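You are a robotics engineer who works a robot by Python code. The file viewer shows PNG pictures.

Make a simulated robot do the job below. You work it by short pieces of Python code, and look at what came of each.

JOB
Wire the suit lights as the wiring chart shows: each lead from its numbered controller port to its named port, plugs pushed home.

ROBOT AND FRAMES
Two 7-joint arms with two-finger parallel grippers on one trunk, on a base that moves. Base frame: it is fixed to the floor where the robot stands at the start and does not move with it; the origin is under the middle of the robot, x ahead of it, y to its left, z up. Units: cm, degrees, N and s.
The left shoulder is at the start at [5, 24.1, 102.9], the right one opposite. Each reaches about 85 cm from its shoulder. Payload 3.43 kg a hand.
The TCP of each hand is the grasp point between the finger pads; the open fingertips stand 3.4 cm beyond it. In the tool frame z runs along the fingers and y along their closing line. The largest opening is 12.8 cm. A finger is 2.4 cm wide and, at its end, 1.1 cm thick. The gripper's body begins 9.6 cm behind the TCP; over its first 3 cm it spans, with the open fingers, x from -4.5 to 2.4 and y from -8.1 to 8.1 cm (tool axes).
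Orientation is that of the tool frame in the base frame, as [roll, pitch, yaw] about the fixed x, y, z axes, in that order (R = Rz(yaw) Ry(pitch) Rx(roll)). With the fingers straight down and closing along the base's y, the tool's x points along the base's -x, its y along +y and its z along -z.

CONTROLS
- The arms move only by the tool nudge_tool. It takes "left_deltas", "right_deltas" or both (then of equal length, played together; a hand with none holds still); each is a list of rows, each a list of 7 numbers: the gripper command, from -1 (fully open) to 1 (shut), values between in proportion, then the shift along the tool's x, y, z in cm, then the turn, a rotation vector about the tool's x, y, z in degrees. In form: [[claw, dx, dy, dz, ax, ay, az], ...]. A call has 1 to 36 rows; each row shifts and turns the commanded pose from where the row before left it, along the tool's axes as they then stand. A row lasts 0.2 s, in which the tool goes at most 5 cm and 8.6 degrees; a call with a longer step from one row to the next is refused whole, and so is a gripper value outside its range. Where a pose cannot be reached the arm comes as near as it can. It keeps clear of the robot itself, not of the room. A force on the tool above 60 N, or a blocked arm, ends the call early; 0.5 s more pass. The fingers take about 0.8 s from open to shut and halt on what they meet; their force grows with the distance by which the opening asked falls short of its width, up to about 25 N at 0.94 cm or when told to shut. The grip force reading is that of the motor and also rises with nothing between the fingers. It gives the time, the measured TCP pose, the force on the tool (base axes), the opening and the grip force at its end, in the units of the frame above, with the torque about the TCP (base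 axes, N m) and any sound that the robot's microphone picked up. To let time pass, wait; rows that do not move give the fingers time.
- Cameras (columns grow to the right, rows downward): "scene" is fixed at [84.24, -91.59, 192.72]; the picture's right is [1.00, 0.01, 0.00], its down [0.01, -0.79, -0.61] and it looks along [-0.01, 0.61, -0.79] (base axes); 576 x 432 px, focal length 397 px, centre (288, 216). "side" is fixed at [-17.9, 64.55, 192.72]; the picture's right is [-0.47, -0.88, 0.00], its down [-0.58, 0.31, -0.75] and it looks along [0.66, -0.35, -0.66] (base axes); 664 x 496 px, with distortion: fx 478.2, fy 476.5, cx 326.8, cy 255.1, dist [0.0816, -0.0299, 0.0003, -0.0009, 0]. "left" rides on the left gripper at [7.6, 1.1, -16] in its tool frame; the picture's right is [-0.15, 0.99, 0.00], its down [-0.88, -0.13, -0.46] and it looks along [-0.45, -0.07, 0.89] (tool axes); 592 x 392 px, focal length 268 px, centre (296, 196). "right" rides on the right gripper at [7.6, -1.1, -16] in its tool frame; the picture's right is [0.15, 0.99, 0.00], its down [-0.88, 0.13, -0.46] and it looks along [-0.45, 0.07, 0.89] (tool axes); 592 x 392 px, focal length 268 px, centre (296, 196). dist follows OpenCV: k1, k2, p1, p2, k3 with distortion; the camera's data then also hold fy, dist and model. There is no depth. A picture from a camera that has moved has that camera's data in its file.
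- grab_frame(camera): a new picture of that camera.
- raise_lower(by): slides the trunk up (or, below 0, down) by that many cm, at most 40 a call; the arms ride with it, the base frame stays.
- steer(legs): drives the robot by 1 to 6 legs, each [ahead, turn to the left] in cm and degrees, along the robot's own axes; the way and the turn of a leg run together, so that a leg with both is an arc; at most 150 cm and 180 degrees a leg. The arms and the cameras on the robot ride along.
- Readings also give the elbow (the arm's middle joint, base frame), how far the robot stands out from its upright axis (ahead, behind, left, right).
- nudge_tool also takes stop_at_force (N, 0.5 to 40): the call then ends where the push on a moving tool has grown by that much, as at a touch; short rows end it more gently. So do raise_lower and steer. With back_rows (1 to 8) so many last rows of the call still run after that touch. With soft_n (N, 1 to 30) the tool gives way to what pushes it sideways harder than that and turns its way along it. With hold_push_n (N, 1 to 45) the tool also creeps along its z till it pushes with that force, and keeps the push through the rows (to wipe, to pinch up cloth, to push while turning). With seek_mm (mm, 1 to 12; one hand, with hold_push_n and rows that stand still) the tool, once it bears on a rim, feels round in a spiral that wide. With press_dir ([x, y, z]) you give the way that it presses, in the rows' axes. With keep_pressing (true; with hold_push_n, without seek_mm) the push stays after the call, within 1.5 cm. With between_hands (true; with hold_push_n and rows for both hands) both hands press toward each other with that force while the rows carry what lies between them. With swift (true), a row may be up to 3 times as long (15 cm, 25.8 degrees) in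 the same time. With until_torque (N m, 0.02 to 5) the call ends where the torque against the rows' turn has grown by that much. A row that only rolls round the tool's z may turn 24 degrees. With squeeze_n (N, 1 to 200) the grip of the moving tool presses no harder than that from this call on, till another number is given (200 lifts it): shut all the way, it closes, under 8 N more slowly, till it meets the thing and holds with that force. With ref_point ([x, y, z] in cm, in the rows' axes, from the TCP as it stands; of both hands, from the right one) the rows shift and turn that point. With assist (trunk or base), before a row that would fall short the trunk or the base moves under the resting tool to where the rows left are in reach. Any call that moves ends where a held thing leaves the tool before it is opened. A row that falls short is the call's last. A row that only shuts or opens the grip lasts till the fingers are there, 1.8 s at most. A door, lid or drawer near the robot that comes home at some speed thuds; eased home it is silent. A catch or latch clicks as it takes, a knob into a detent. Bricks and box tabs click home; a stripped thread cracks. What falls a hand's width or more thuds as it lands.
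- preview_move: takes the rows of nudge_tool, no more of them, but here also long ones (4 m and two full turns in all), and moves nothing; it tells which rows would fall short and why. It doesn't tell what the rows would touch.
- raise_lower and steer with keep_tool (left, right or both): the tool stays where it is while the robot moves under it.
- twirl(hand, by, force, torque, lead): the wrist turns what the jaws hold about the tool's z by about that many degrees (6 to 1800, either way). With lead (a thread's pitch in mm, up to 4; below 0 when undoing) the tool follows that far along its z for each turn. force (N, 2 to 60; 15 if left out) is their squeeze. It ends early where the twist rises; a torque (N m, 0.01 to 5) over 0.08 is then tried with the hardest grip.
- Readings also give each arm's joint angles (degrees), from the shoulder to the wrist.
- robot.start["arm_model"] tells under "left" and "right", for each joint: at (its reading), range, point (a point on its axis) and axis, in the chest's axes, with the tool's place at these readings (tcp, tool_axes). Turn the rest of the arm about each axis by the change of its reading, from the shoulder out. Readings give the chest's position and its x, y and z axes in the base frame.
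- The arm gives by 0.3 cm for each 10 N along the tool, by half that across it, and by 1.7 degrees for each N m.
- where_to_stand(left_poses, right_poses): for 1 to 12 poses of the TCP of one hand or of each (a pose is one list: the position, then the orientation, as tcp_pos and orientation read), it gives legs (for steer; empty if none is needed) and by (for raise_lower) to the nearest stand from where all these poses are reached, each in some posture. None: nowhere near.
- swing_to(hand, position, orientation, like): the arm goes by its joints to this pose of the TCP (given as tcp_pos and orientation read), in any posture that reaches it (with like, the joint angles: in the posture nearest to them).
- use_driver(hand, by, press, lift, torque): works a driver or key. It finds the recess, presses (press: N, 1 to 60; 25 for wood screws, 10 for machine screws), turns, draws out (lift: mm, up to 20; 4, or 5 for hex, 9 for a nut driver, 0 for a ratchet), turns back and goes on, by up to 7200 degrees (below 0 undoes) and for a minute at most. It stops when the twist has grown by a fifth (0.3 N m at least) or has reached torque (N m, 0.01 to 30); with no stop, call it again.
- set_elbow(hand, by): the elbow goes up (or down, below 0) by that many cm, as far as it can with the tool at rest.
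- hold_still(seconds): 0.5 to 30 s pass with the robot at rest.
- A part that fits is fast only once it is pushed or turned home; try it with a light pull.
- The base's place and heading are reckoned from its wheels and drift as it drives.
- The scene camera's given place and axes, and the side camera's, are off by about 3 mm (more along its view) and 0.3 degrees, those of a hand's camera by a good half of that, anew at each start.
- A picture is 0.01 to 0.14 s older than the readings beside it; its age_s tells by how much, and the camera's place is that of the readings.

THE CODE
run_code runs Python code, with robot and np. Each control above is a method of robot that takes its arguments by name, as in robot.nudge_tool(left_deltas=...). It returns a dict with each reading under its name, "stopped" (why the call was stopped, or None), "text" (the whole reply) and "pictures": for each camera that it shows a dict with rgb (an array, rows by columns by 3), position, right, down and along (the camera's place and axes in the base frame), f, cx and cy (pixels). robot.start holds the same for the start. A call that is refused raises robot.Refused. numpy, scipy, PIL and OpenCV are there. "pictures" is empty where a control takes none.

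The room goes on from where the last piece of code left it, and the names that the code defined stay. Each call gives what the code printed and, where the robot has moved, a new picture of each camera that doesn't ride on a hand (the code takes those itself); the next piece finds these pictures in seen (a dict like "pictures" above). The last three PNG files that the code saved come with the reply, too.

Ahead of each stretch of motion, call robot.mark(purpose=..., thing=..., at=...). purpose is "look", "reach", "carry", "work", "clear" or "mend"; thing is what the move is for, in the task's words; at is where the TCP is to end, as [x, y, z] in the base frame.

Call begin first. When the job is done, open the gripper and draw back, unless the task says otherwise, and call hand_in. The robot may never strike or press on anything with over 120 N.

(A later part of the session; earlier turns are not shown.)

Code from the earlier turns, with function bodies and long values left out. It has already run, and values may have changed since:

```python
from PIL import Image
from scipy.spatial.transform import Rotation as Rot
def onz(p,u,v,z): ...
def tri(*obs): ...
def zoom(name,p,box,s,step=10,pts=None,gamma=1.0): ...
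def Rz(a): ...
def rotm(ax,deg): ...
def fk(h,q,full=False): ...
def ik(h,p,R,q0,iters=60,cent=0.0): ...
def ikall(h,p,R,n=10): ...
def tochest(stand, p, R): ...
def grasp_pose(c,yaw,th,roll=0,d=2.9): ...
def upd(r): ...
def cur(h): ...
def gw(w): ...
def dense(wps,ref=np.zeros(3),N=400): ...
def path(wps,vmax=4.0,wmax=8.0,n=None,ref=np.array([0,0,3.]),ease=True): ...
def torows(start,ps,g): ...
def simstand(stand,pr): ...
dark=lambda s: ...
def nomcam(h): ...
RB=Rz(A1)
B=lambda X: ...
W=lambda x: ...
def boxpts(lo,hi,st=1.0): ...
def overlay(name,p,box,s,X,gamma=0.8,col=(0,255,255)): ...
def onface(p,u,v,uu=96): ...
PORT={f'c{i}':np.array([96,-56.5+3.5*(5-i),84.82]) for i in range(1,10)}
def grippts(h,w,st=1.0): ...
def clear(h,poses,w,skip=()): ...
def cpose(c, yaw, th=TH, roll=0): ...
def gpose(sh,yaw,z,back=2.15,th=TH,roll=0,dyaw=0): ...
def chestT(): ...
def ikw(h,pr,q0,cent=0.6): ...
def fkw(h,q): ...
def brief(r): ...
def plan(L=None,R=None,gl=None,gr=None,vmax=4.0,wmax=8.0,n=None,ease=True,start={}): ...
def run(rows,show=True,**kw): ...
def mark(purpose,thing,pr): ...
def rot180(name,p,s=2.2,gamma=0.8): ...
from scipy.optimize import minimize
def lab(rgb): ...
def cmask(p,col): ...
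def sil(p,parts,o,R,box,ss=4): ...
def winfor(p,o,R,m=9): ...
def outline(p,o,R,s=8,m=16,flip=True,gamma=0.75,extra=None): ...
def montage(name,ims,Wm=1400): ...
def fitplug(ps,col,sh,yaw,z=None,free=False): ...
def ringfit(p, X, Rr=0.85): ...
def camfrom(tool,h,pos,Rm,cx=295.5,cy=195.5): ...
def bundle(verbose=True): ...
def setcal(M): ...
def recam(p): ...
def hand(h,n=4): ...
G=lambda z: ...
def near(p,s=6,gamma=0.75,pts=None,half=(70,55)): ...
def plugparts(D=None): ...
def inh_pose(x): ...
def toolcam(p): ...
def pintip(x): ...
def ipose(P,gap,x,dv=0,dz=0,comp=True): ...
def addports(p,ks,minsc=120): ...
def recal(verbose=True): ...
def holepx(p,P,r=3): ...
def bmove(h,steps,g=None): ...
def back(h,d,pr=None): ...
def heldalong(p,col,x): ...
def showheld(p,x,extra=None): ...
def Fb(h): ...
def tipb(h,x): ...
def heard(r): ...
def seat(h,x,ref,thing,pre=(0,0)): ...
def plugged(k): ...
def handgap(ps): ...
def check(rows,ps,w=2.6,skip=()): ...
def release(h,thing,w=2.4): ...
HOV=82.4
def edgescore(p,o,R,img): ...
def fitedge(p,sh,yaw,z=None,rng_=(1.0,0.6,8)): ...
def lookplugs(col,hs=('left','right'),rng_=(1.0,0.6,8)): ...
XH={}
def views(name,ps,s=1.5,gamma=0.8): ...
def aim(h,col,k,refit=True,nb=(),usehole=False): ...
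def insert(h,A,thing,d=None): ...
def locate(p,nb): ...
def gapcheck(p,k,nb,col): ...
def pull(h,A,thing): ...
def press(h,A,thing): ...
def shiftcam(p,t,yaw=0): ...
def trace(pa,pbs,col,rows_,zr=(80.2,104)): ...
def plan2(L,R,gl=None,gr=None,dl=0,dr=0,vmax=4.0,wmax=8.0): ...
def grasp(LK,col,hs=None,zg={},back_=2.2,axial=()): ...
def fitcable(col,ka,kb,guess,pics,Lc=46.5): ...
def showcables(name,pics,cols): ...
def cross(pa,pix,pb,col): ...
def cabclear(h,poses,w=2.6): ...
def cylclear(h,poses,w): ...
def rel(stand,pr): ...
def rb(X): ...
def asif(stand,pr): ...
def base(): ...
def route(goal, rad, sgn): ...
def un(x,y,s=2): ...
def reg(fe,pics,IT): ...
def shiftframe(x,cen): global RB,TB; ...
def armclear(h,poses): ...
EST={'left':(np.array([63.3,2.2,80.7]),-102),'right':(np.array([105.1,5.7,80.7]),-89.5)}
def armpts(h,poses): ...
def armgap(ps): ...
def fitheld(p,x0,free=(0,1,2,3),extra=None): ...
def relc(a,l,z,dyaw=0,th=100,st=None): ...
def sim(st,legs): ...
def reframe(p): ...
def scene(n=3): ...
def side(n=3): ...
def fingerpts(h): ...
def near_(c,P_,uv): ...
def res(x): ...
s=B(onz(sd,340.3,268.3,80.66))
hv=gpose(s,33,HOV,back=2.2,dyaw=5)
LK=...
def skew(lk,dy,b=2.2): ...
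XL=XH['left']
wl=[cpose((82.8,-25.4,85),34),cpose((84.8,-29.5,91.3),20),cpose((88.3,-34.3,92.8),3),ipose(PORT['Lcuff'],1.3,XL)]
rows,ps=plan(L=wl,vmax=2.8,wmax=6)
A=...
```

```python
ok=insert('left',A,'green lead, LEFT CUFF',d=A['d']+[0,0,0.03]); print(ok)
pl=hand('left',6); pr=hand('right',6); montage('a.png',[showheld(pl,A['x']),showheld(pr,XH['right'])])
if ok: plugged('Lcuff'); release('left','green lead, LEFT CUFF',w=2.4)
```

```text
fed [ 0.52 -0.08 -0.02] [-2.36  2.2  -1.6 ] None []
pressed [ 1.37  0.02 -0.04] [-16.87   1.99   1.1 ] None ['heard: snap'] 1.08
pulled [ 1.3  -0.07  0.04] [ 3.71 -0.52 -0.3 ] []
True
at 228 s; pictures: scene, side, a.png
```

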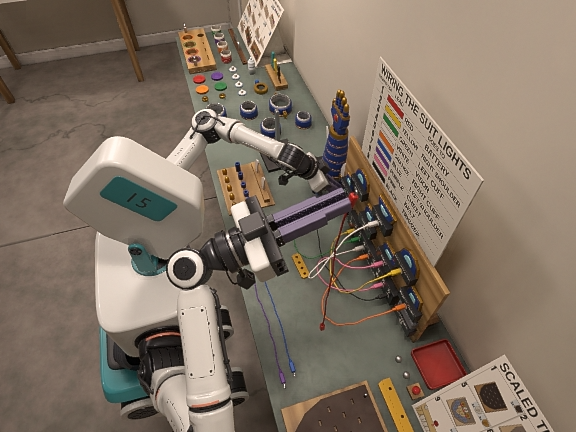

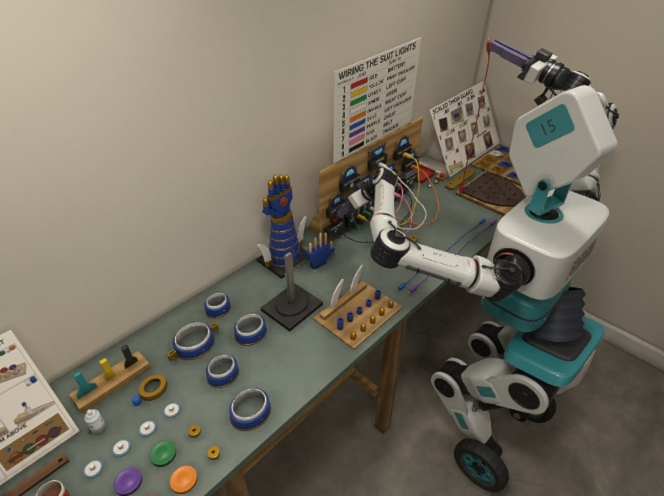

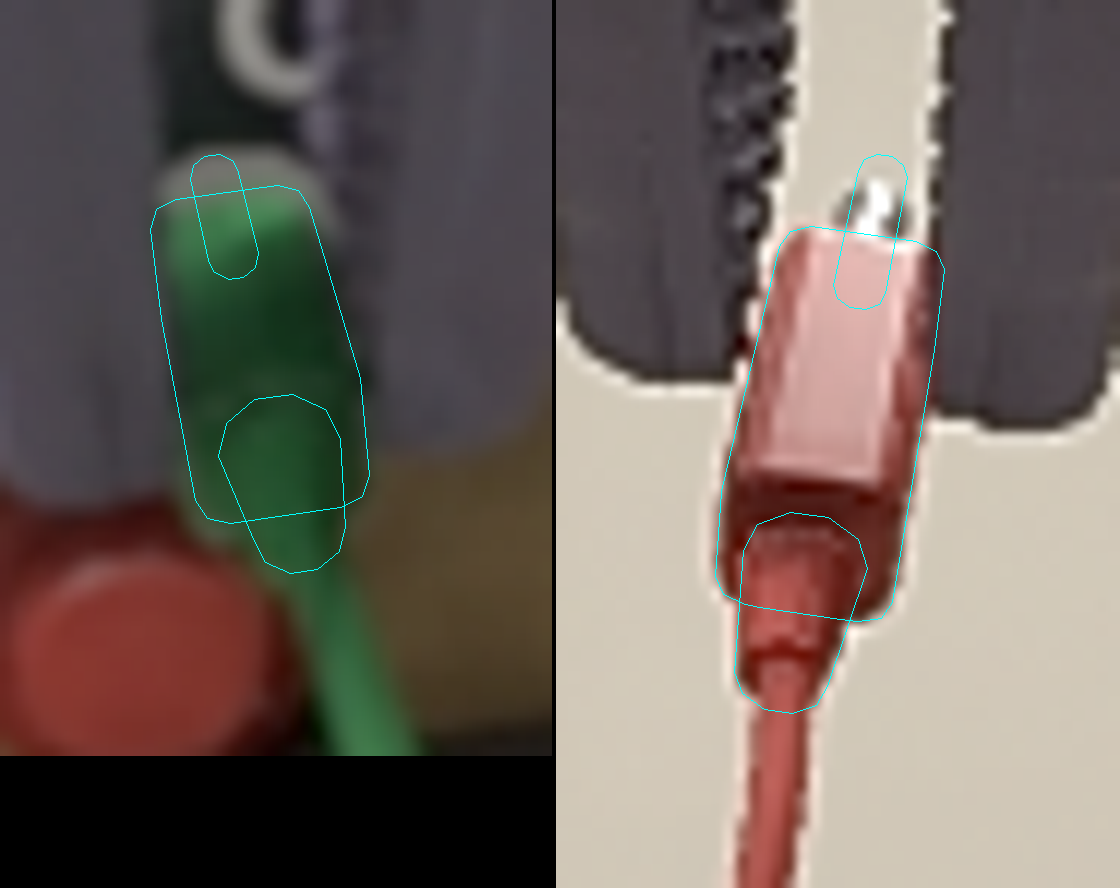

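```python
XR=XH['right']
wl=[back('left',4),cpose((85.5,-28,98.5),0)]
wr=[cpose((71,-59,140),3,102),cpose((70.2,-42,135),0,100),cpose((70.2,-41,132),-3,98),cpose((70,-42.5,128.5),-6,95),cpose((69.7,-50,121),-14,86),cpose((69.7,-61,110),-26,72),cpose((71.3,-71.5,99),-38,56),cpose((75,-79.3,89.5),-45,42),cpose((79.2,-83,83.5),-45,33),cpose((80.2,-84,81.6),-45,31)]
psR=path([cur('right')]+wr,2.8,6); psL=path([cur('left')]+wl,3,6); print(len(psR),len(psL))
rows,ps=plan2(wl,wr,vmax=2.8,wmax=6)
n=len(ps['right']); print(n)
sub=lambda a,b:({k:v[a:b] for k,v in rows.items()},{k:v[a:b] for k,v in ps.items()})
print(armgap(ps)); print(handgap(ps)); print(clear('left',ps['left'],2.4,('plug_Lcuff',)),clear('right',ps['right'],1.1))
print(armclear('right',ps['right']))
print(robot.preview_move(**sub(0,36)[0])['text'])
o_,Rp=inh_pose(XR); bb=plugparts()[0]@Rp.T+o_; print('lowest point of plug',B(bb@wr[-1][1].T+wr[-1][0])[:,2].min())
```

```text
40 7
40
[37.2, 36.6, 33.3, 31.4, 30.1, 28.9, 27.2, 24.8, 22.5, 20.3, 18.2, 16.2, 14.2, 12.2, 9.8, 8.5, 8.5, 9.0, 9.8, 10.8, 11.9, 13.0, 14.3, 15.7, 16.2, 17.1, 18.3, 19.7, 21.3, 22.5, 23.4, 24.8, 26.2, 27.4, 28.4, 29.8, 31.3, 33.0, 34.4, 35.1]
(np.float64(8.5), 15)
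((1.42, 'Lcuff', 0), 93.15) ((3.38, 'leather', 39), 81.6)
((16.5, 'plug_Rsh', 39), 'elbow', array([  56.44, -100.77,  109.83]), array([ 110,   46, -109,  113, -108,   92,  -69]))
right hand would fall short: row 6, 7, 8, 9, 10, 11, 12, 13, 14, 15, 16 (row 6: the arm would meet the robot's body; short by 1.6 cm and 0.0 degrees; another posture of the arm reaches the last pose; with assist the robot looks for a place from which the rows are in reach)
lowest point of plug 81.08038456128003
at 228 s; pictures: scene, side
```

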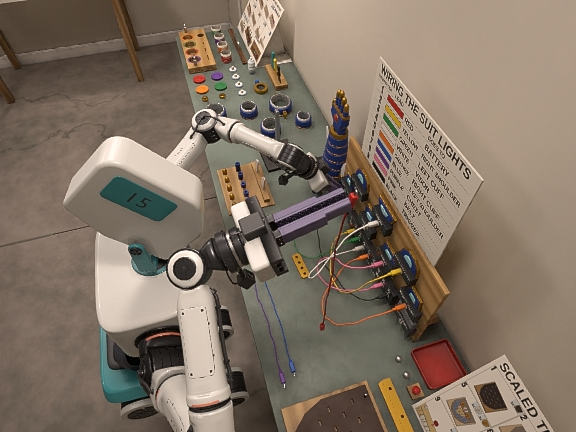

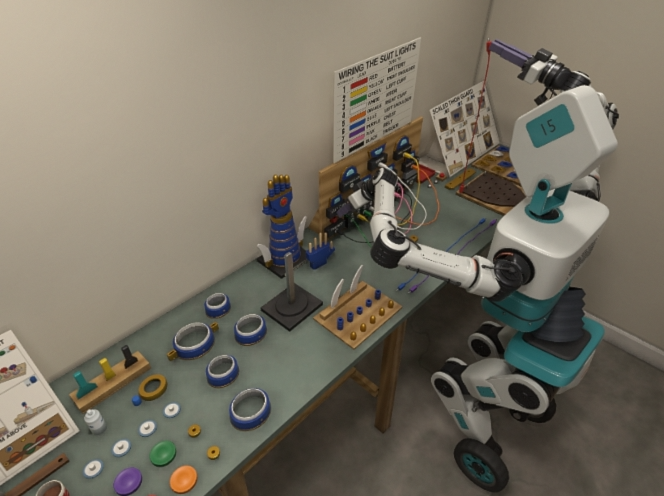

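```python
for y0 in (35,45,55):
    wr=[cpose((71.5,-59,139.5),y0*0.7,98),cpose((70.3,-41.5,135),y0,93),cpose((70.3,-40.5,132),y0,91),cpose((70,-42,128.5),y0-4,88),cpose((69.8,-49.5,121),y0*0.55,80),cpose((69.7,-61,110),-5,68),cpose((71.3,-71.5,99),-28,54),cpose((75,-79.3,89.5),-42,41),cpose((79.2,-83,83.5),-45,33),cpose((80.2,-84,81.3),-45,31)]
    rows,ps=plan2(wl,wr,vmax=3.2,wmax=8)
    print(y0,len(ps['right']),min(armgap(ps)),handgap(ps),robot.preview_move(**sub(0,36)[0])['text'])
```

```text
35 35 9.2 (np.float64(9.1), 13) right hand would fall short: row 8, 9, 10, 11, 12, 13, 14, 15 (row 8: the arm would meet the robot's body; short by 1.1 cm and 1.0 degrees; another posture of the arm reaches the last pose; with assist the robot looks for a place from which the rows are in reach)
45 34 9.4 (np.float64(9.4), 12) right hand would fall short: row 9, 10, 11, 12, 13, 14, 15, 16, 17, 18, 19, 20, 21, 22, 23, 33, 34 (row 9: the arm would meet the robot's body; short by 0.5 cm and 0.0 degrees; another posture of the arm reaches the last pose; with assist the robot looks for a place from which the rows are in reach)
55 35 9.6 (np.float64(9.8), 13) right hand would fall short: row 14, 15, 16, 17, 18, 19, 20, 21, 22, 33, 34, 35 (row 14: the arm would meet the robot's body; short by 2.2 cm and 3.0 degrees; another posture of the arm reaches the last pose; with assist the robot looks for a place from which the rows are in reach)
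at 228 s; pictures: scene, side
```

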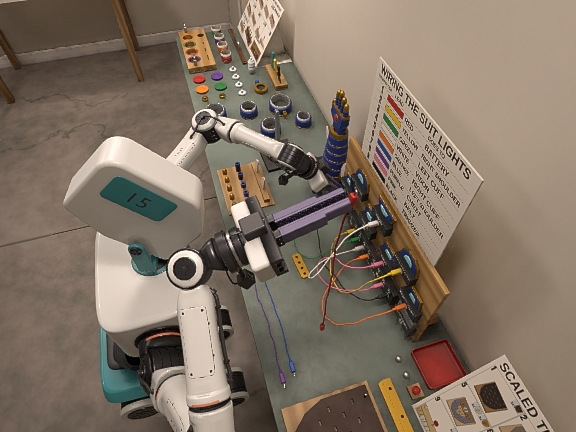

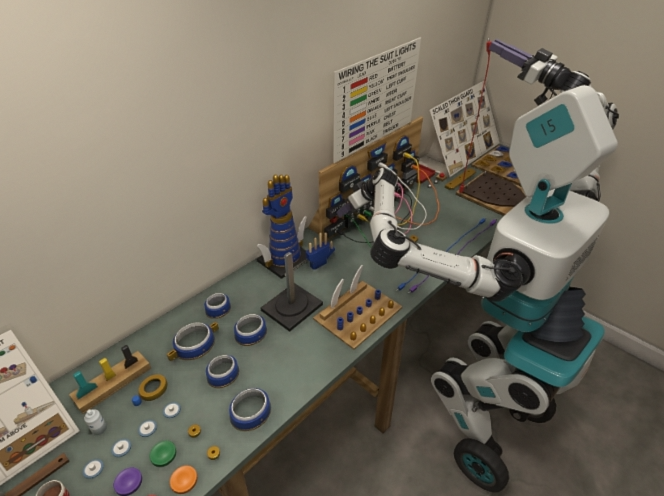

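```python
def mkwr(y0,y5,y6,ye,th0=93):
    return [cpose((71.5,-59,139.5),y0*0.75,98),cpose((70.5,-42,135),y0,th0),cpose((70.5,-41,132),y0,th0-2),cpose((70.3,-42.5,128.5),y0,th0-5),cpose((70,-50,121),y5,80),cpose((70,-61,110),y6,66),cpose((71.5,-71.5,99),(y6+ye)/2-5,52),cpose((75,-79,89.5),ye+2,40),cpose((79.4,-82.4,83.5),ye,33),cpose((80.6,-83.1,81.3),ye,31)]
for a in ((55,52,30,-25),(55,45,20,-25),(62,55,30,-25),(50,48,30,-30)):
    wr=mkwr(*a); rows,ps=plan2(wl,wr,vmax=3.2,wmax=8)
    print(a,len(ps['right']),min(armgap(ps)),handgap(ps),robot.preview_move(**sub(0,36)[0])['text'])
```

```text
(55, 52, 30, -25) 34 10.3 (np.float64(10.1), 12) every row is in reach
(55, 45, 20, -25) 34 10.3 (np.float64(10.1), 12) every row is in reach
(62, 55, 30, -25) 34 10.4 (np.float64(10.5), 12) every row is in reach
(50, 48, 30, -30) 34 10.2 (np.float64(10.0), 12) right hand would fall short: row 11, 12, 13 (row 11: the arm would meet the robot's body; short by 2.5 cm and 2.0 degrees; another posture of the arm reaches the last pose; with assist the robot looks for a place from which the rows are in reach)
at 228 s; pictures: scene, side
```

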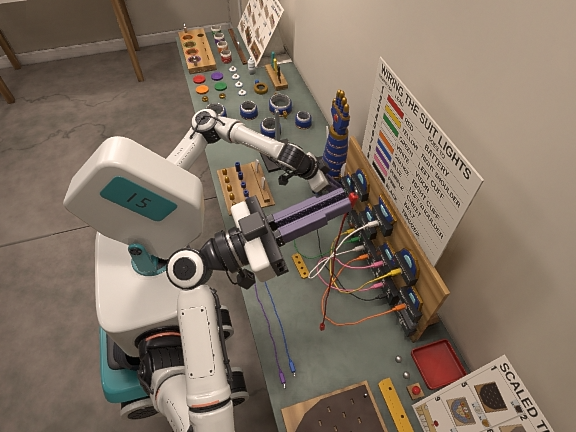

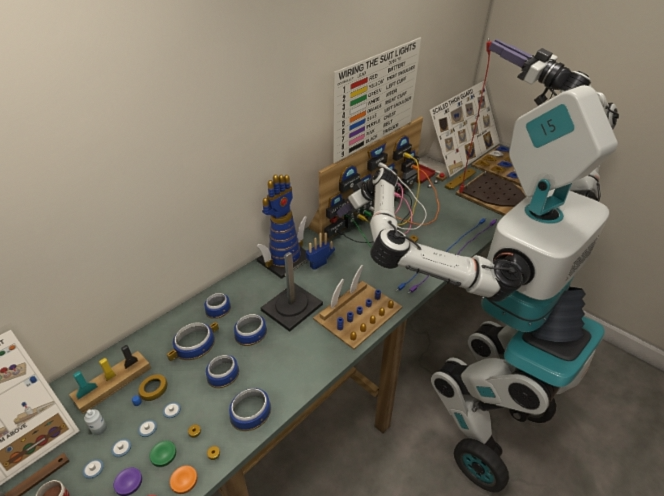

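```python
wr=mkwr(58,50,22,-25); rows,ps=plan2(wl,wr,vmax=3.1,wmax=8)
print(len(ps['right']),armclear('right',ps['right']))
if len(ps['right'])<=36 and check(rows,ps,2.4,skip=('plug_Lcuff',)):
    mark('mend','red lead, laid down to grip its plug anew',wr[-1]); r=run(rows)
    pr=hand('right',6); pl=hand('left',4); views('a.png',[pr,pl],s=1.5)
    sc=scene(6); sd=side(6); zoom('b.png',sc,(240,150,440,400),4,step=20); zoom('c.png',sd,(320,140,500,310),6,step=20)
```

```text
35 ((17.4, 'leather', 34), 'elbow', array([  54.04, -103.71,  107.  ]), array([ 103,   54, -101,  119, -114,   86,  -89]))
left 35 rows; clear ((1.42, 'Lcuff', 0), 93.15)
right 35 rows; clear ((3.95, 'leather', 34), 81.3)
hand gap (np.float64(10.4), 13)
every row is in reach
t=233.2 stopped=stopped in row 23 (right hand): the held thing left the tool; the commanded pose is now the measured one
 l: corner [ 85.7  -27.93  98.59] yaw 0.2 pitch 0.1 F [-0.41 -0.29 -0.2 ] w 2.41 gf 0.1 q [ 122   58  -96  108  -99   78 -128]
 r: corner [ 70.   -59.08 111.95] yaw 27.2 pitch 28.8 F [ 0.7  -0.43  0.  ] w 0.0 gf 19.8 q [ 139   46  -82  138 -103   70  -99] 
 chest [ 29.54 -55.79 102.77] ["left joints allow a turn about the tool's z of: [40.0, -300.0]", "right joints allow a turn about the tool's z of: [100.0, -70.0]", 'heard: thud', 'stops so far: 1', 'stopped in row 23 (right hand): the held thing left the tool; the commanded pose is now the measured one']
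at 233 s; pictures: scene, side, a.png, b.png, c.png
```

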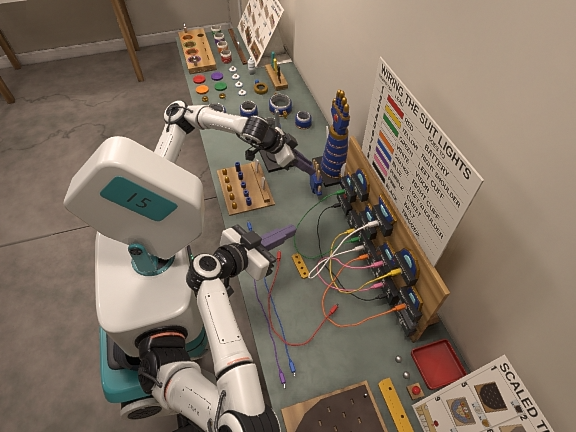

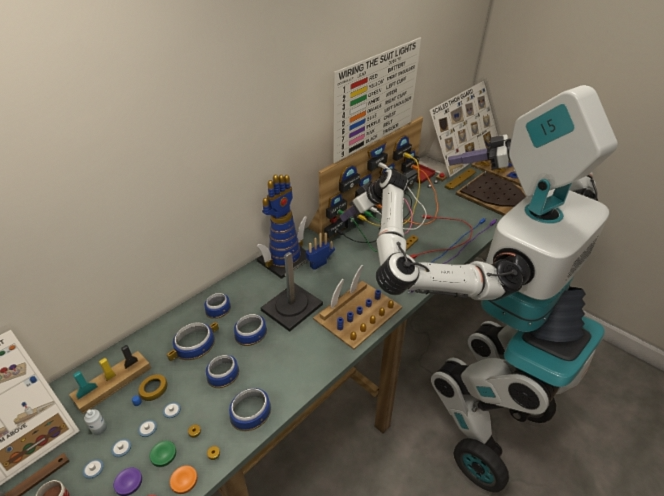

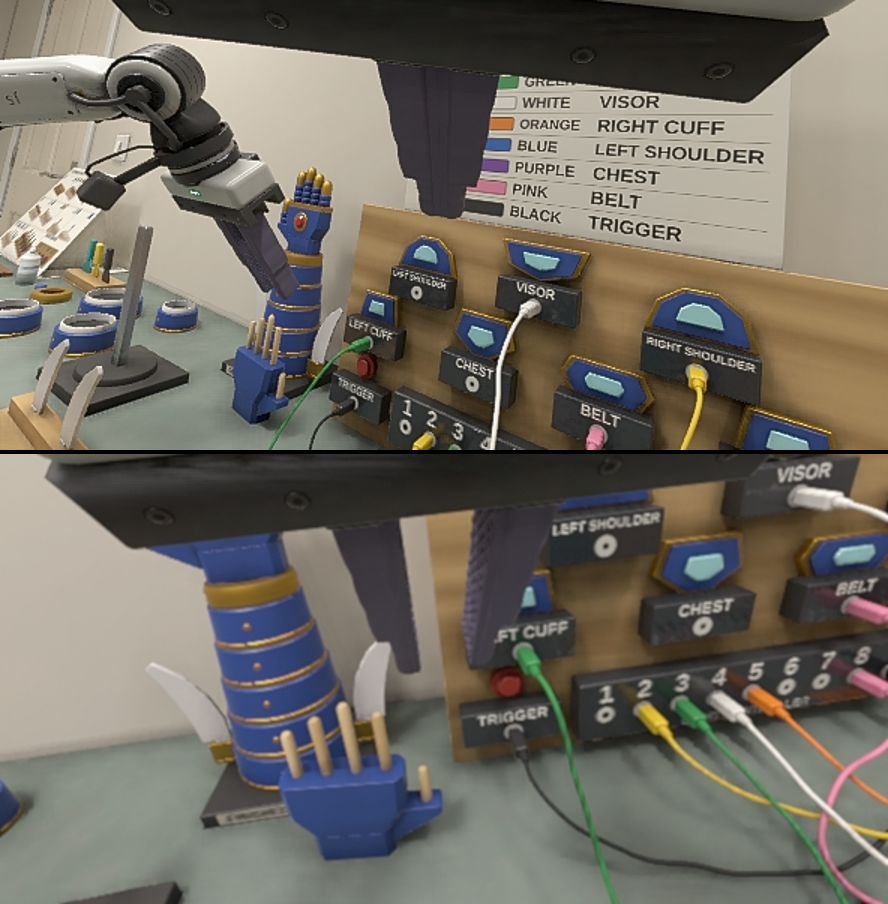

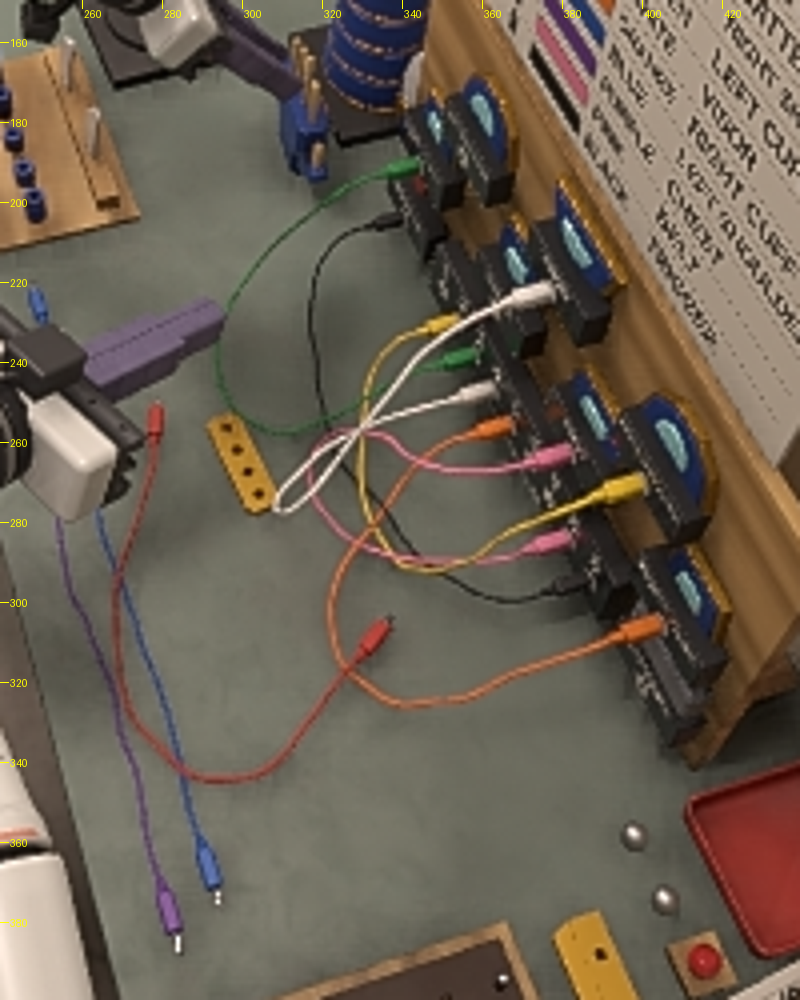

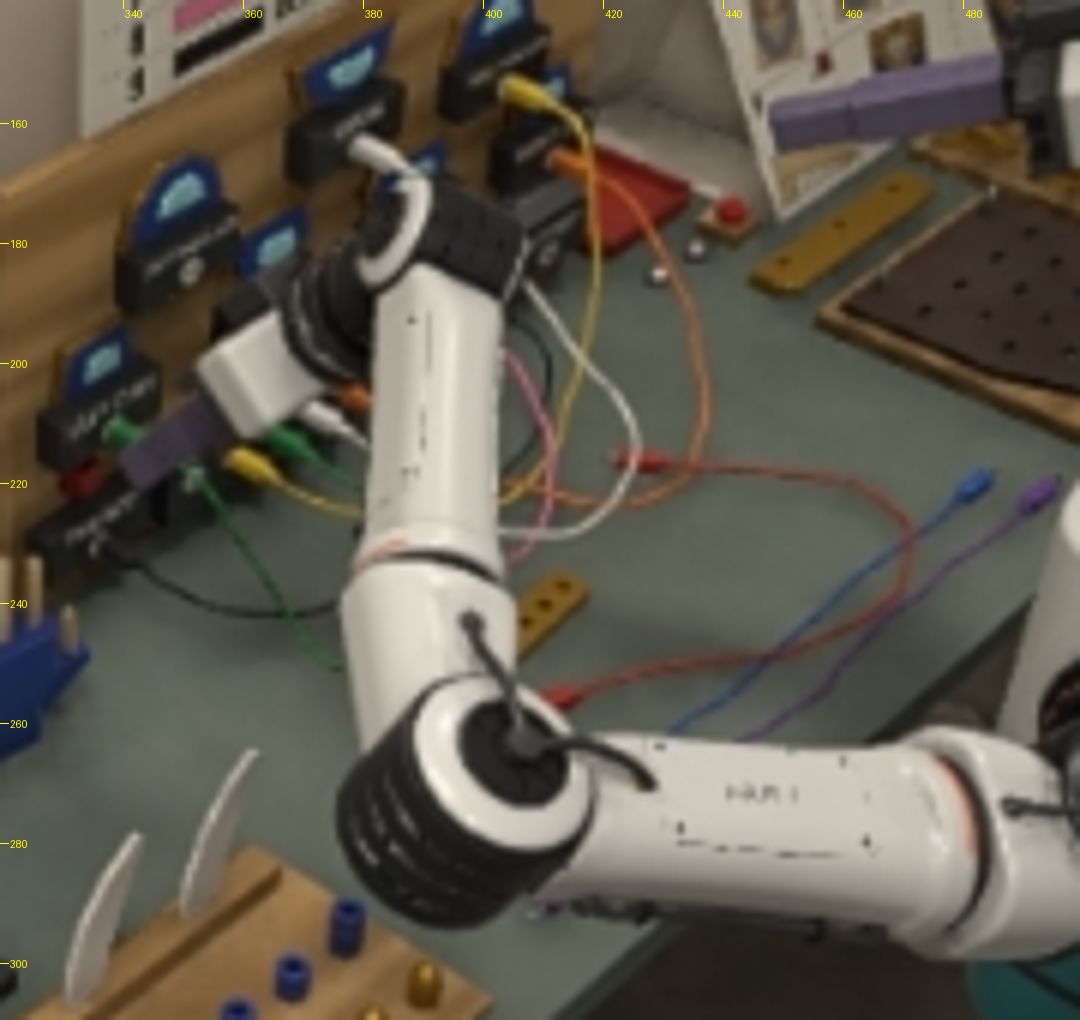

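```python
sc=scene(10); sd=side(10)
montage('a.png',[zoom(None,sc,(312,295,352,335),14,step=5),zoom(None,sd,(412,198,452,238),14,step=5),zoom(None,sc,(260,238,300,278),14,step=5),zoom(None,sd,(395,236,435,276),14,step=5)])
Image.fromarray(pr['rgb']).rotate(180).resize((1184,784),Image.BICUBIC).save('b.png')
Image.fromarray(pl['rgb']).rotate(180).resize((1184,784),Image.BICUBIC).save('c.png')
```

```text
at 233 s; pictures: a.png, b.png, c.png
```

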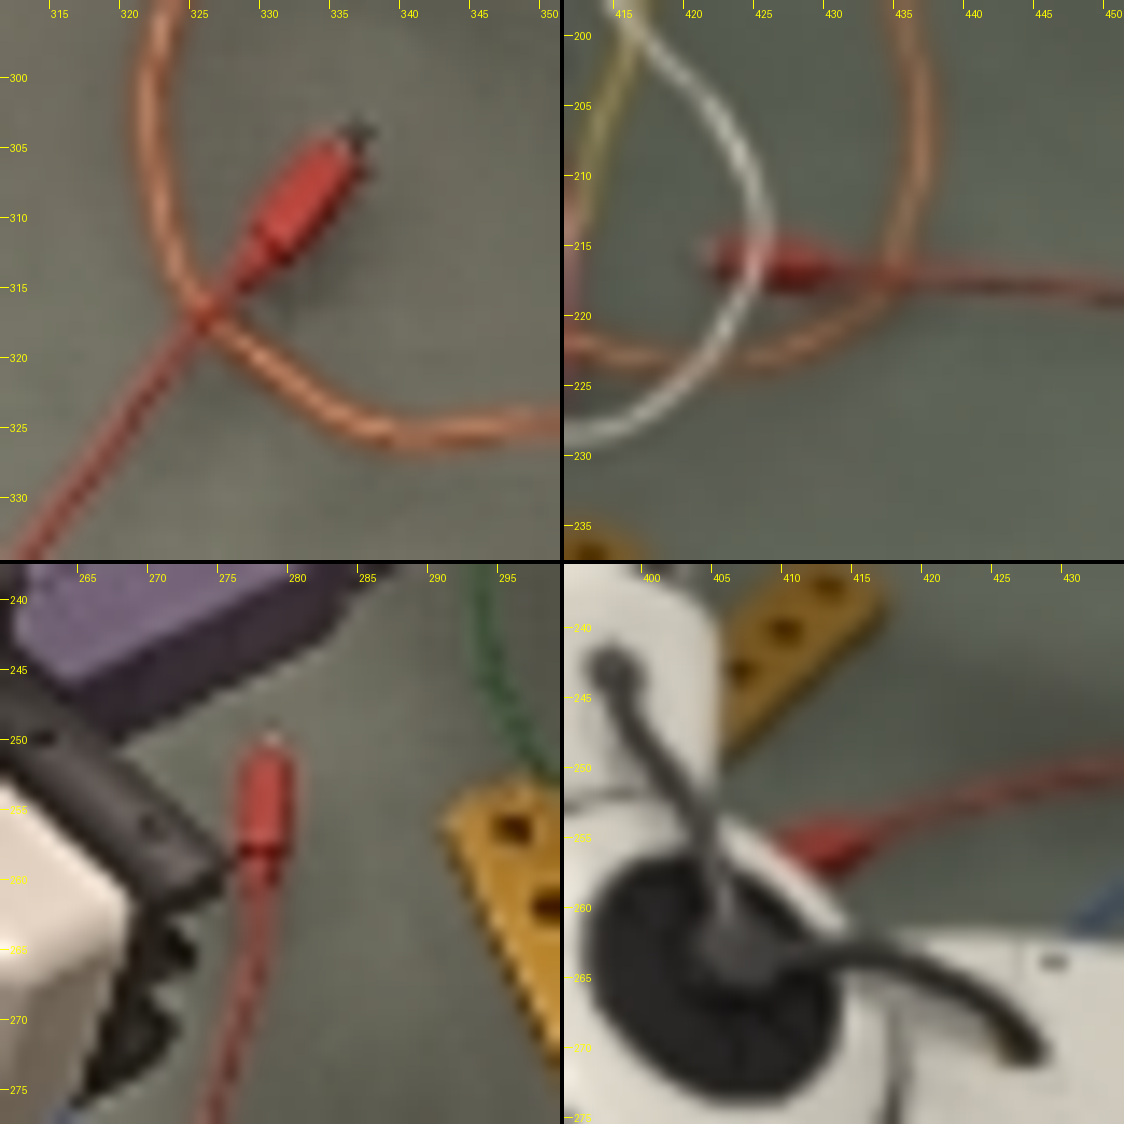

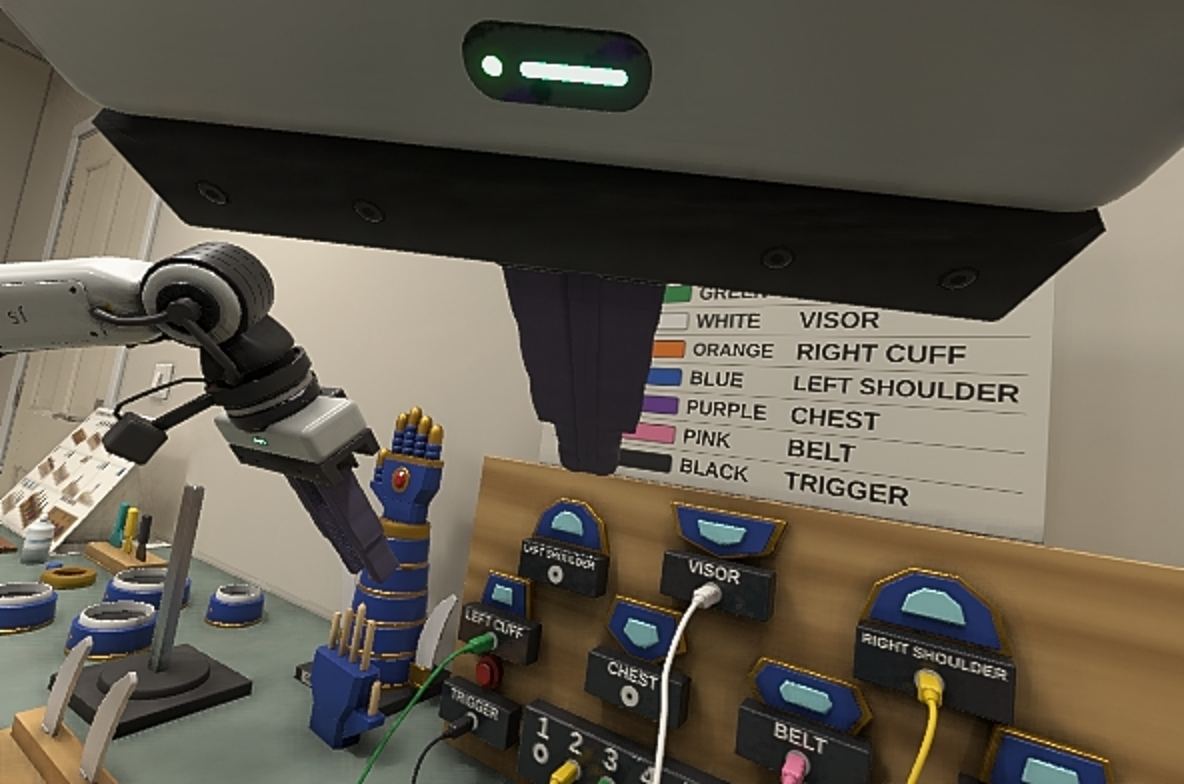

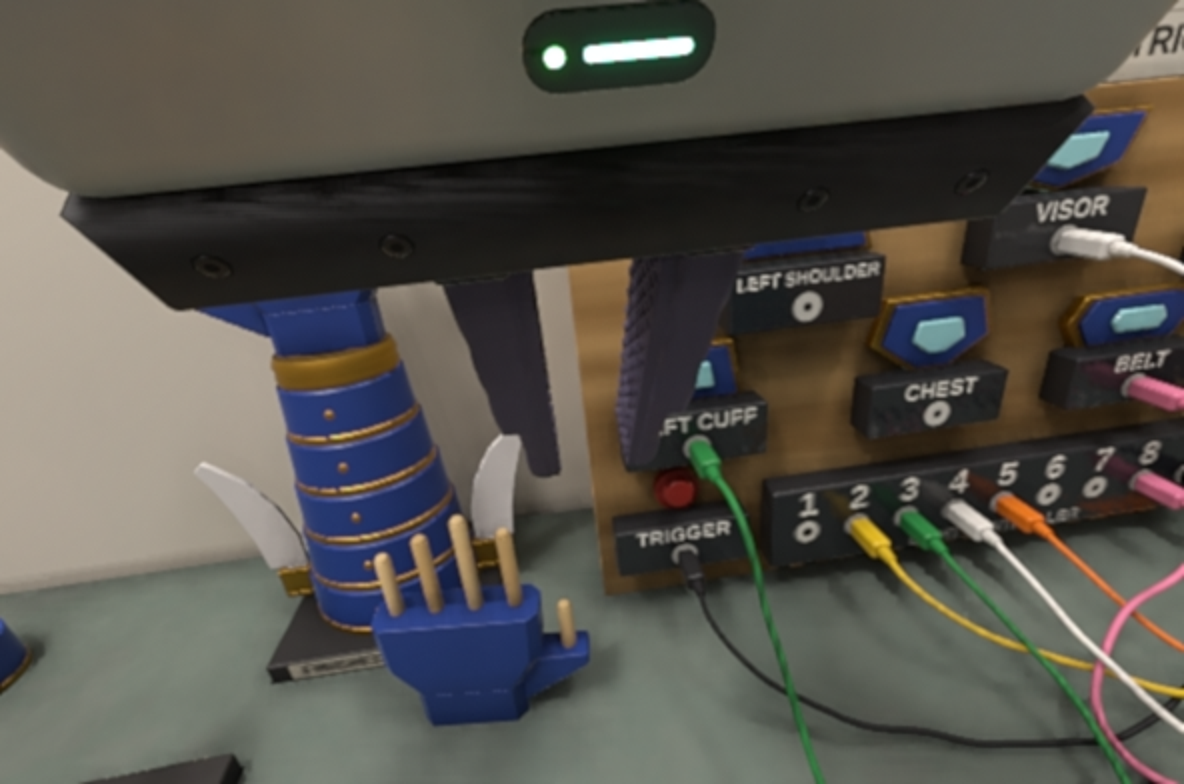

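```python
for nm,a,b in (('A pin',(336.7,304.2),(420.3,216.2)),('A shoulder',(335.6,305.7),(422,216.2)),('A rear',(330.5,311.8),(428.7,216.6)),('cross',(326,317),(434.3,217.2)),('B rear',(278.2,257.3),(415,255.3))):
    g=tri((sc,*a),(sd,*b)); print(nm,B(g[0]),g[1],'flat',B(onz(sc,*a,80.66)),B(onz(sd,*b,80.66)))
print('B shoulder',B(onz(sc,278.7,251.2,80.66)))
# orange arc: pair scene and side traces
def arc(ps_,pd_):
    t=np.linspace(0,len(pd_)-1,200); D=np.stack([np.interp(t,np.arange(len(pd_)),np.array(pd_)[:,i]) for i in range(2)],1); out=[]
    for a in ps_:
        e=[sum(tri((sc,*a),(sd,*b))[1]) for b in D]; j=int(np.argmin(e)); out.append(B(tri((sc,*a),(sd,*D[j]))[0])); print(a,np.round(D[j]),out[-1],round(e[j],2))
    return np.array(out)
arc([(322,302),(323.5,312),(326,317),(333,323),(341,326),(355,324.5),(375,314),(392,309)],[(412,221.7),(420,223.5),(427,223),(433,219.5),(436,213),(437,205),(435.5,195),(431,185),(425,175),(418,168)])
xa=None
for c in (sc,sd):
    def pose_(x): return W(x[:3]),RB@Rz(x[3]*20)@Rot.from_euler('y',-x[4]*20,degrees=True).as_matrix()
imgs=[lab(c['rgb'])*[1,1.5,1.5] for c in (sc,sd)]
x0=np.r_[B(tri((sc,335.6,305.7),(sd,422,216.2))[0]),30/20,-0.5]
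f=lambda x:-(edgescore(sc,*pose_(x),imgs[0])+0.7*edgescore(sd,*pose_(x),imgs[1]))
o=minimize(f,x0,method='Nelder-Mead',options=dict(initial_simplex=np.vstack([x0,x0+np.eye(5)*0.15]),xatol=0.004,fatol=0.002)); print(o.x[:3],o.x[3:]*20,o.fun)
montage('a.png',[outline(c,*pose_(o.x),s=20,m=8,flip=False) for c in (sc,sd)])
```

```text
A pin [ 82.14 -67.35  80.5 ] [0.12, 0.12] flat [ 81.98 -67.47  80.66] [ 82.16 -67.18  80.66]
A shoulder [ 81.62 -67.74  80.56] [0.11, 0.11] flat [ 81.48 -67.82  80.66] [ 81.68 -67.63  80.66]
A rear [ 79.45 -69.16  80.69] [0.16, 0.16] flat [ 79.31 -69.2   80.66] [ 79.65 -69.22  80.66]
cross [ 77.61 -70.3   80.72] [0.19, 0.19] flat [ 77.44 -70.34  80.66] [ 77.86 -70.39  80.66]
B rear [ 69.66 -46.47  80.96] [0.07, 0.07] flat [ 69.77 -46.26  80.66] [ 69.76 -46.77  80.66]
B shoulder [ 70.6  -44.03  80.66]
(322, 302) [426. 223.] [ 78.03 -65.38  80.46] 0.0
(323.5, 312) [433. 220.] [ 77.3  -68.66  80.73] 0.04
(326, 317) [433. 219.] [ 77.8  -69.95  79.8 ] 0.32
(333, 323) [435. 215.] [ 78.84 -72.56  80.27] 0.0
(341, 326) [425. 223.] [ 82.22 -72.08  74.51] 0.02
(355, 324.5) [415. 222.] [ 87.15 -72.16  72.28] 0.04
(375, 314) [427. 178.] [ 88.06 -77.42  90.84] 0.06
(392, 309) [419. 169.] [ 92.43 -78.1   92.69] 0.08
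[ 81.5  -67.96  80.66] [29.52 -5.58] -18.830870478893583
at 233 s; pictures: a.png
```

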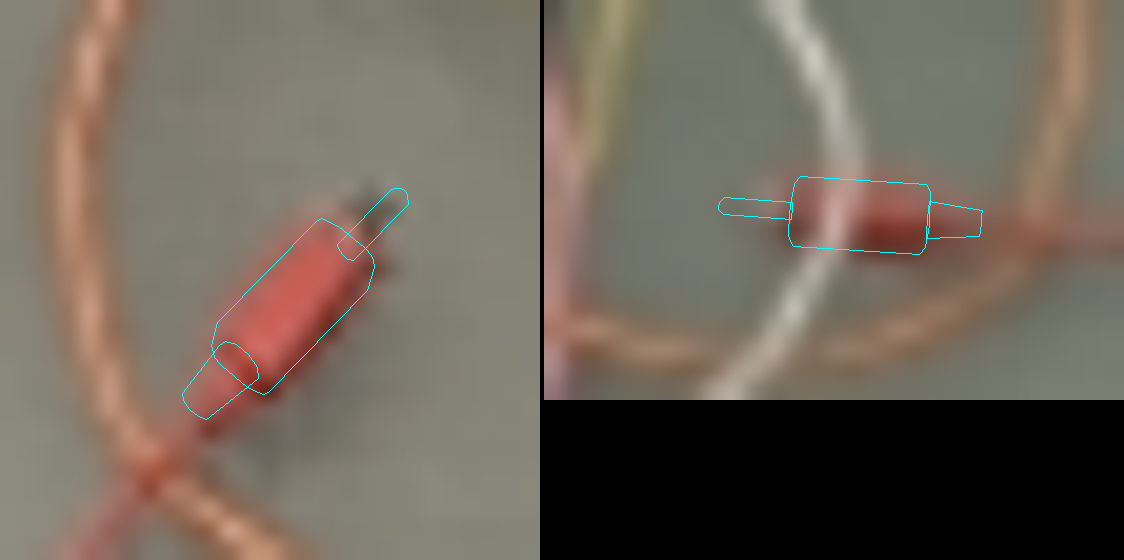

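```python
s=np.array([81.5,-67.9,80.68]); EST['right']=(s,30.0)
hv=gpose(s,30,82.7,back=2.2)
wr=[cpose((73.5,-65,98),29,53),cpose((78.3,-69,87.5),30,41),hv]
rows,ps=plan(R=wr,gr=gw(2.4),vmax=3.6,wmax=7)
print(armgap(ps))
if check(rows,ps,2.4):
    mark('mend','red lead, fallen plug',hv); r=run(rows)
    LK=lookplugs('red',('right',),rng_=(1.0,0.8,12)); views('b.png',[LK['right'][2]],s=2)
```

```text
[23.9, 25.2, 26.8, 28.6, 30.6, 32.6, 33.7, 34.7, 35.4, 35.7, 35.9]
right 11 rows; clear ((10.22, 'plug_c9', 10), 82.7)
hand gap (np.float64(22.9), 0)
every row is in reach
t=235.8 stopped=None
 l: corner [ 85.71 -27.94  98.61] yaw 0.3 pitch 0.1 F [ 0.29 -0.09  0.4 ] w 2.41 gf 0.0 q [ 122   58  -96  108  -99   79 -128]
 r: corner [ 79.7  -68.96  82.8 ] yaw 30.0 pitch 0.1 F [-0.68 -0.52 -0.7 ] w 2.43 gf 0.0 q [ 108   55 -108  127 -114   53 -129] 
 chest [ 29.53 -55.81 102.7 ] ["right joints allow a turn about the tool's z of: [310.0, -60.0]", 'stops so far: 1']
right prior (array([ 81.5 , -67.9 ,  80.68]), 30.0) fit [ 81.62 -67.77  80.68] 33.6 score 12.4 edge 0.08
at 236 s; pictures: scene, side, a.png, b.png
```

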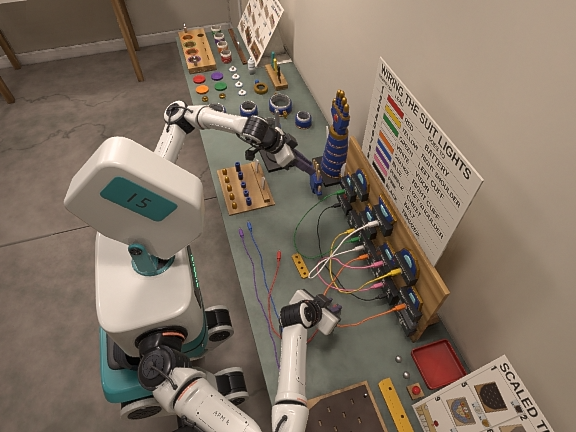

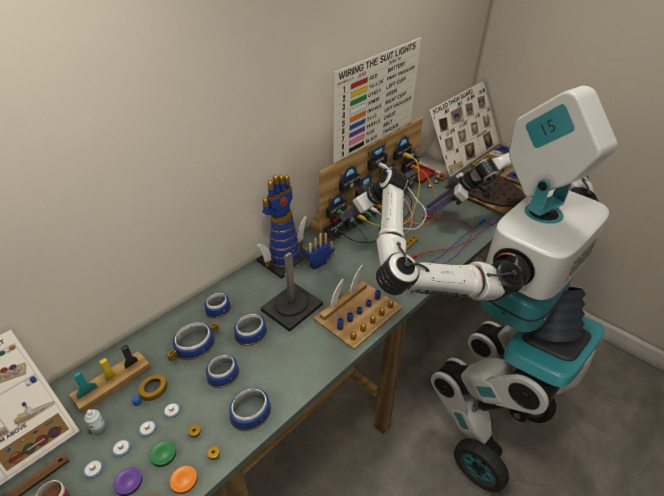

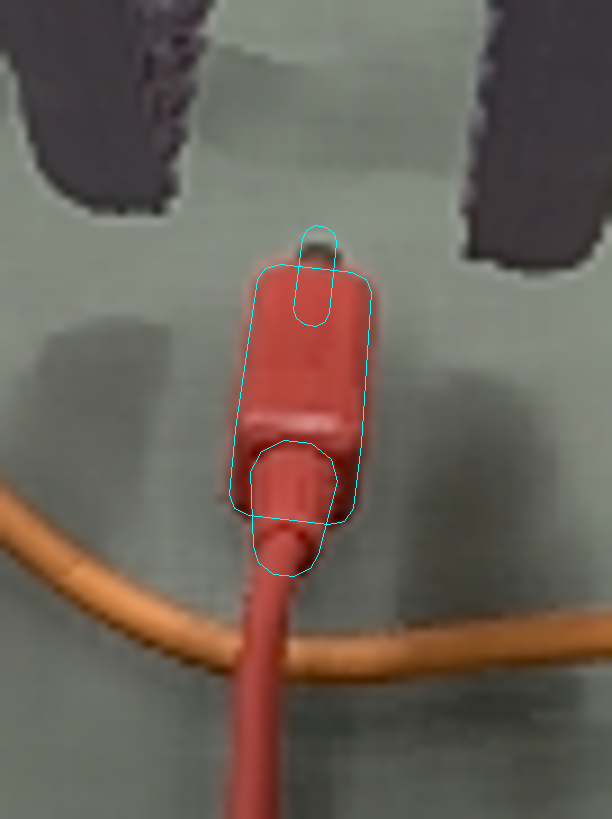

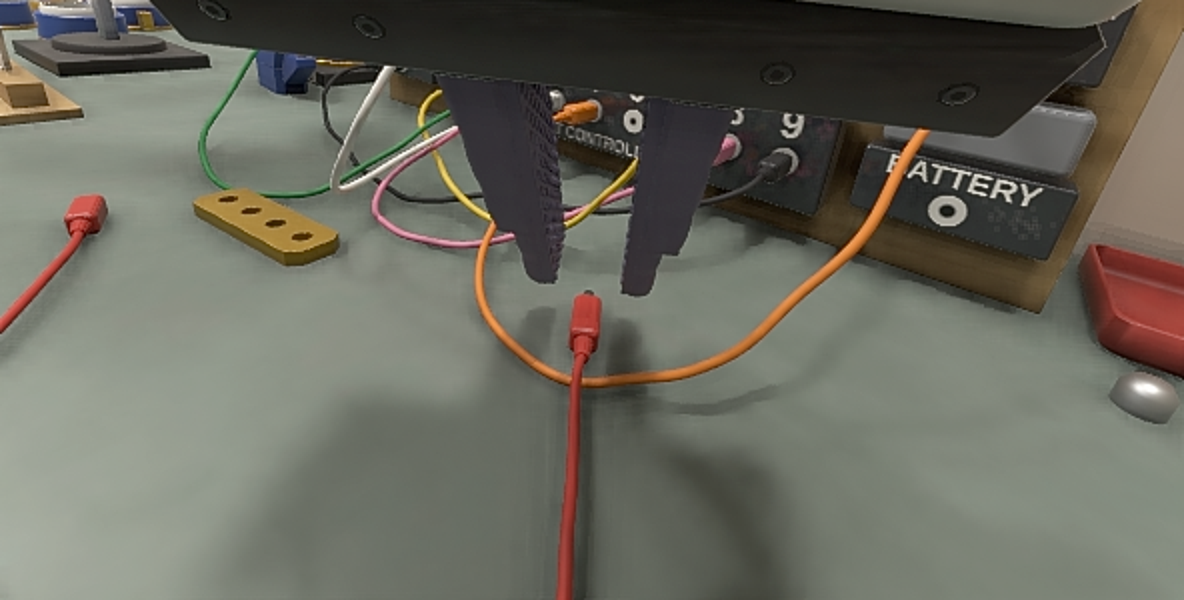

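```python
p=LK['right'][2]; img=lab(p['rgb'])*[1,1.5,1.5]
for pit in (2,0,-2,-4,-6,-8):
    def pose_(x): return W([x[0],x[1],80.68]),RB@Rz(x[2]*20)@Rot.from_euler('y',-pit,degrees=True).as_matrix()
    x0=np.array([81.62,-67.77,33.6/20]); f=lambda x:-edgescore(p,*pose_(x),img)
    o=minimize(f,x0,method='Nelder-Mead',options=dict(initial_simplex=np.vstack([x0,x0+np.eye(3)*0.06]),xatol=0.003,fatol=0.002)); print(pit,o.x[:2],round(o.x[2]*20,1),round(-o.fun,2))
    if pit in (0,-4): globals()['im%d'%-pit]=outline(p,*pose_(o.x),s=14,m=8)
montage('a.png',[im0,im4])
```

```text
2 [ 81.66 -67.74] 33.7 12.46
0 [ 81.62 -67.77] 33.6 12.41
-2 [ 81.59 -67.79] 33.7 12.25
-4 [ 81.58 -67.8 ] 33.5 12.21
-6 [ 81.55 -67.82] 33.5 12.08
-8 [ 81.57 -67.81] 33.2 11.94
at 236 s; pictures: a.png
```

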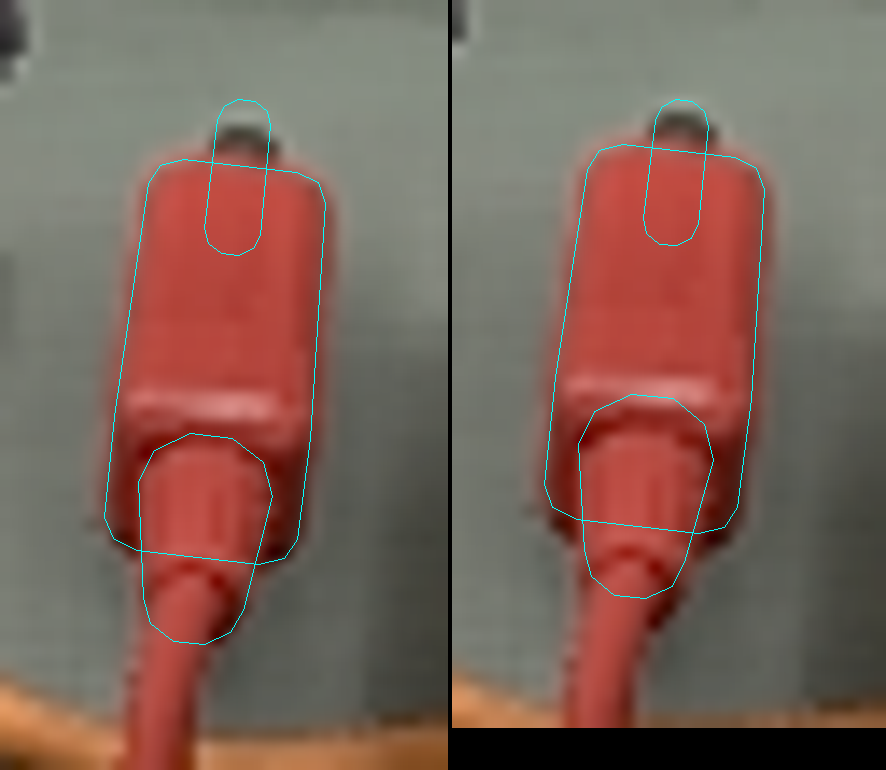

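```python
print(grasp(LK,'red',['right'],back_=2.15))
```

```text
t=238.5 stopped=None
 l: corner [ 85.7  -27.93  98.6 ] yaw 0.3 pitch 0.1 F [-0.09 -0.29  0.2 ] w 2.41 gf 0.1 q [ 122   58  -96  108  -99   79 -128]
 r: corner [ 79.79 -68.98  80.09] yaw 33.6 pitch 0.2 F [0.18 0.26 0.  ] w 1.08 gf 25.1 q [ 105   56 -109  126 -116   49 -133] 
 chest [ 29.54 -55.8  102.7 ] ["right joints allow a turn about the tool's z of: [320.0, -60.0]", 'stops so far: 1']
right [ 2.14 -0.02  0.58  0.    0.    0.  ] misfit -0.02
True
at 239 s; pictures: scene, side, a.png
```

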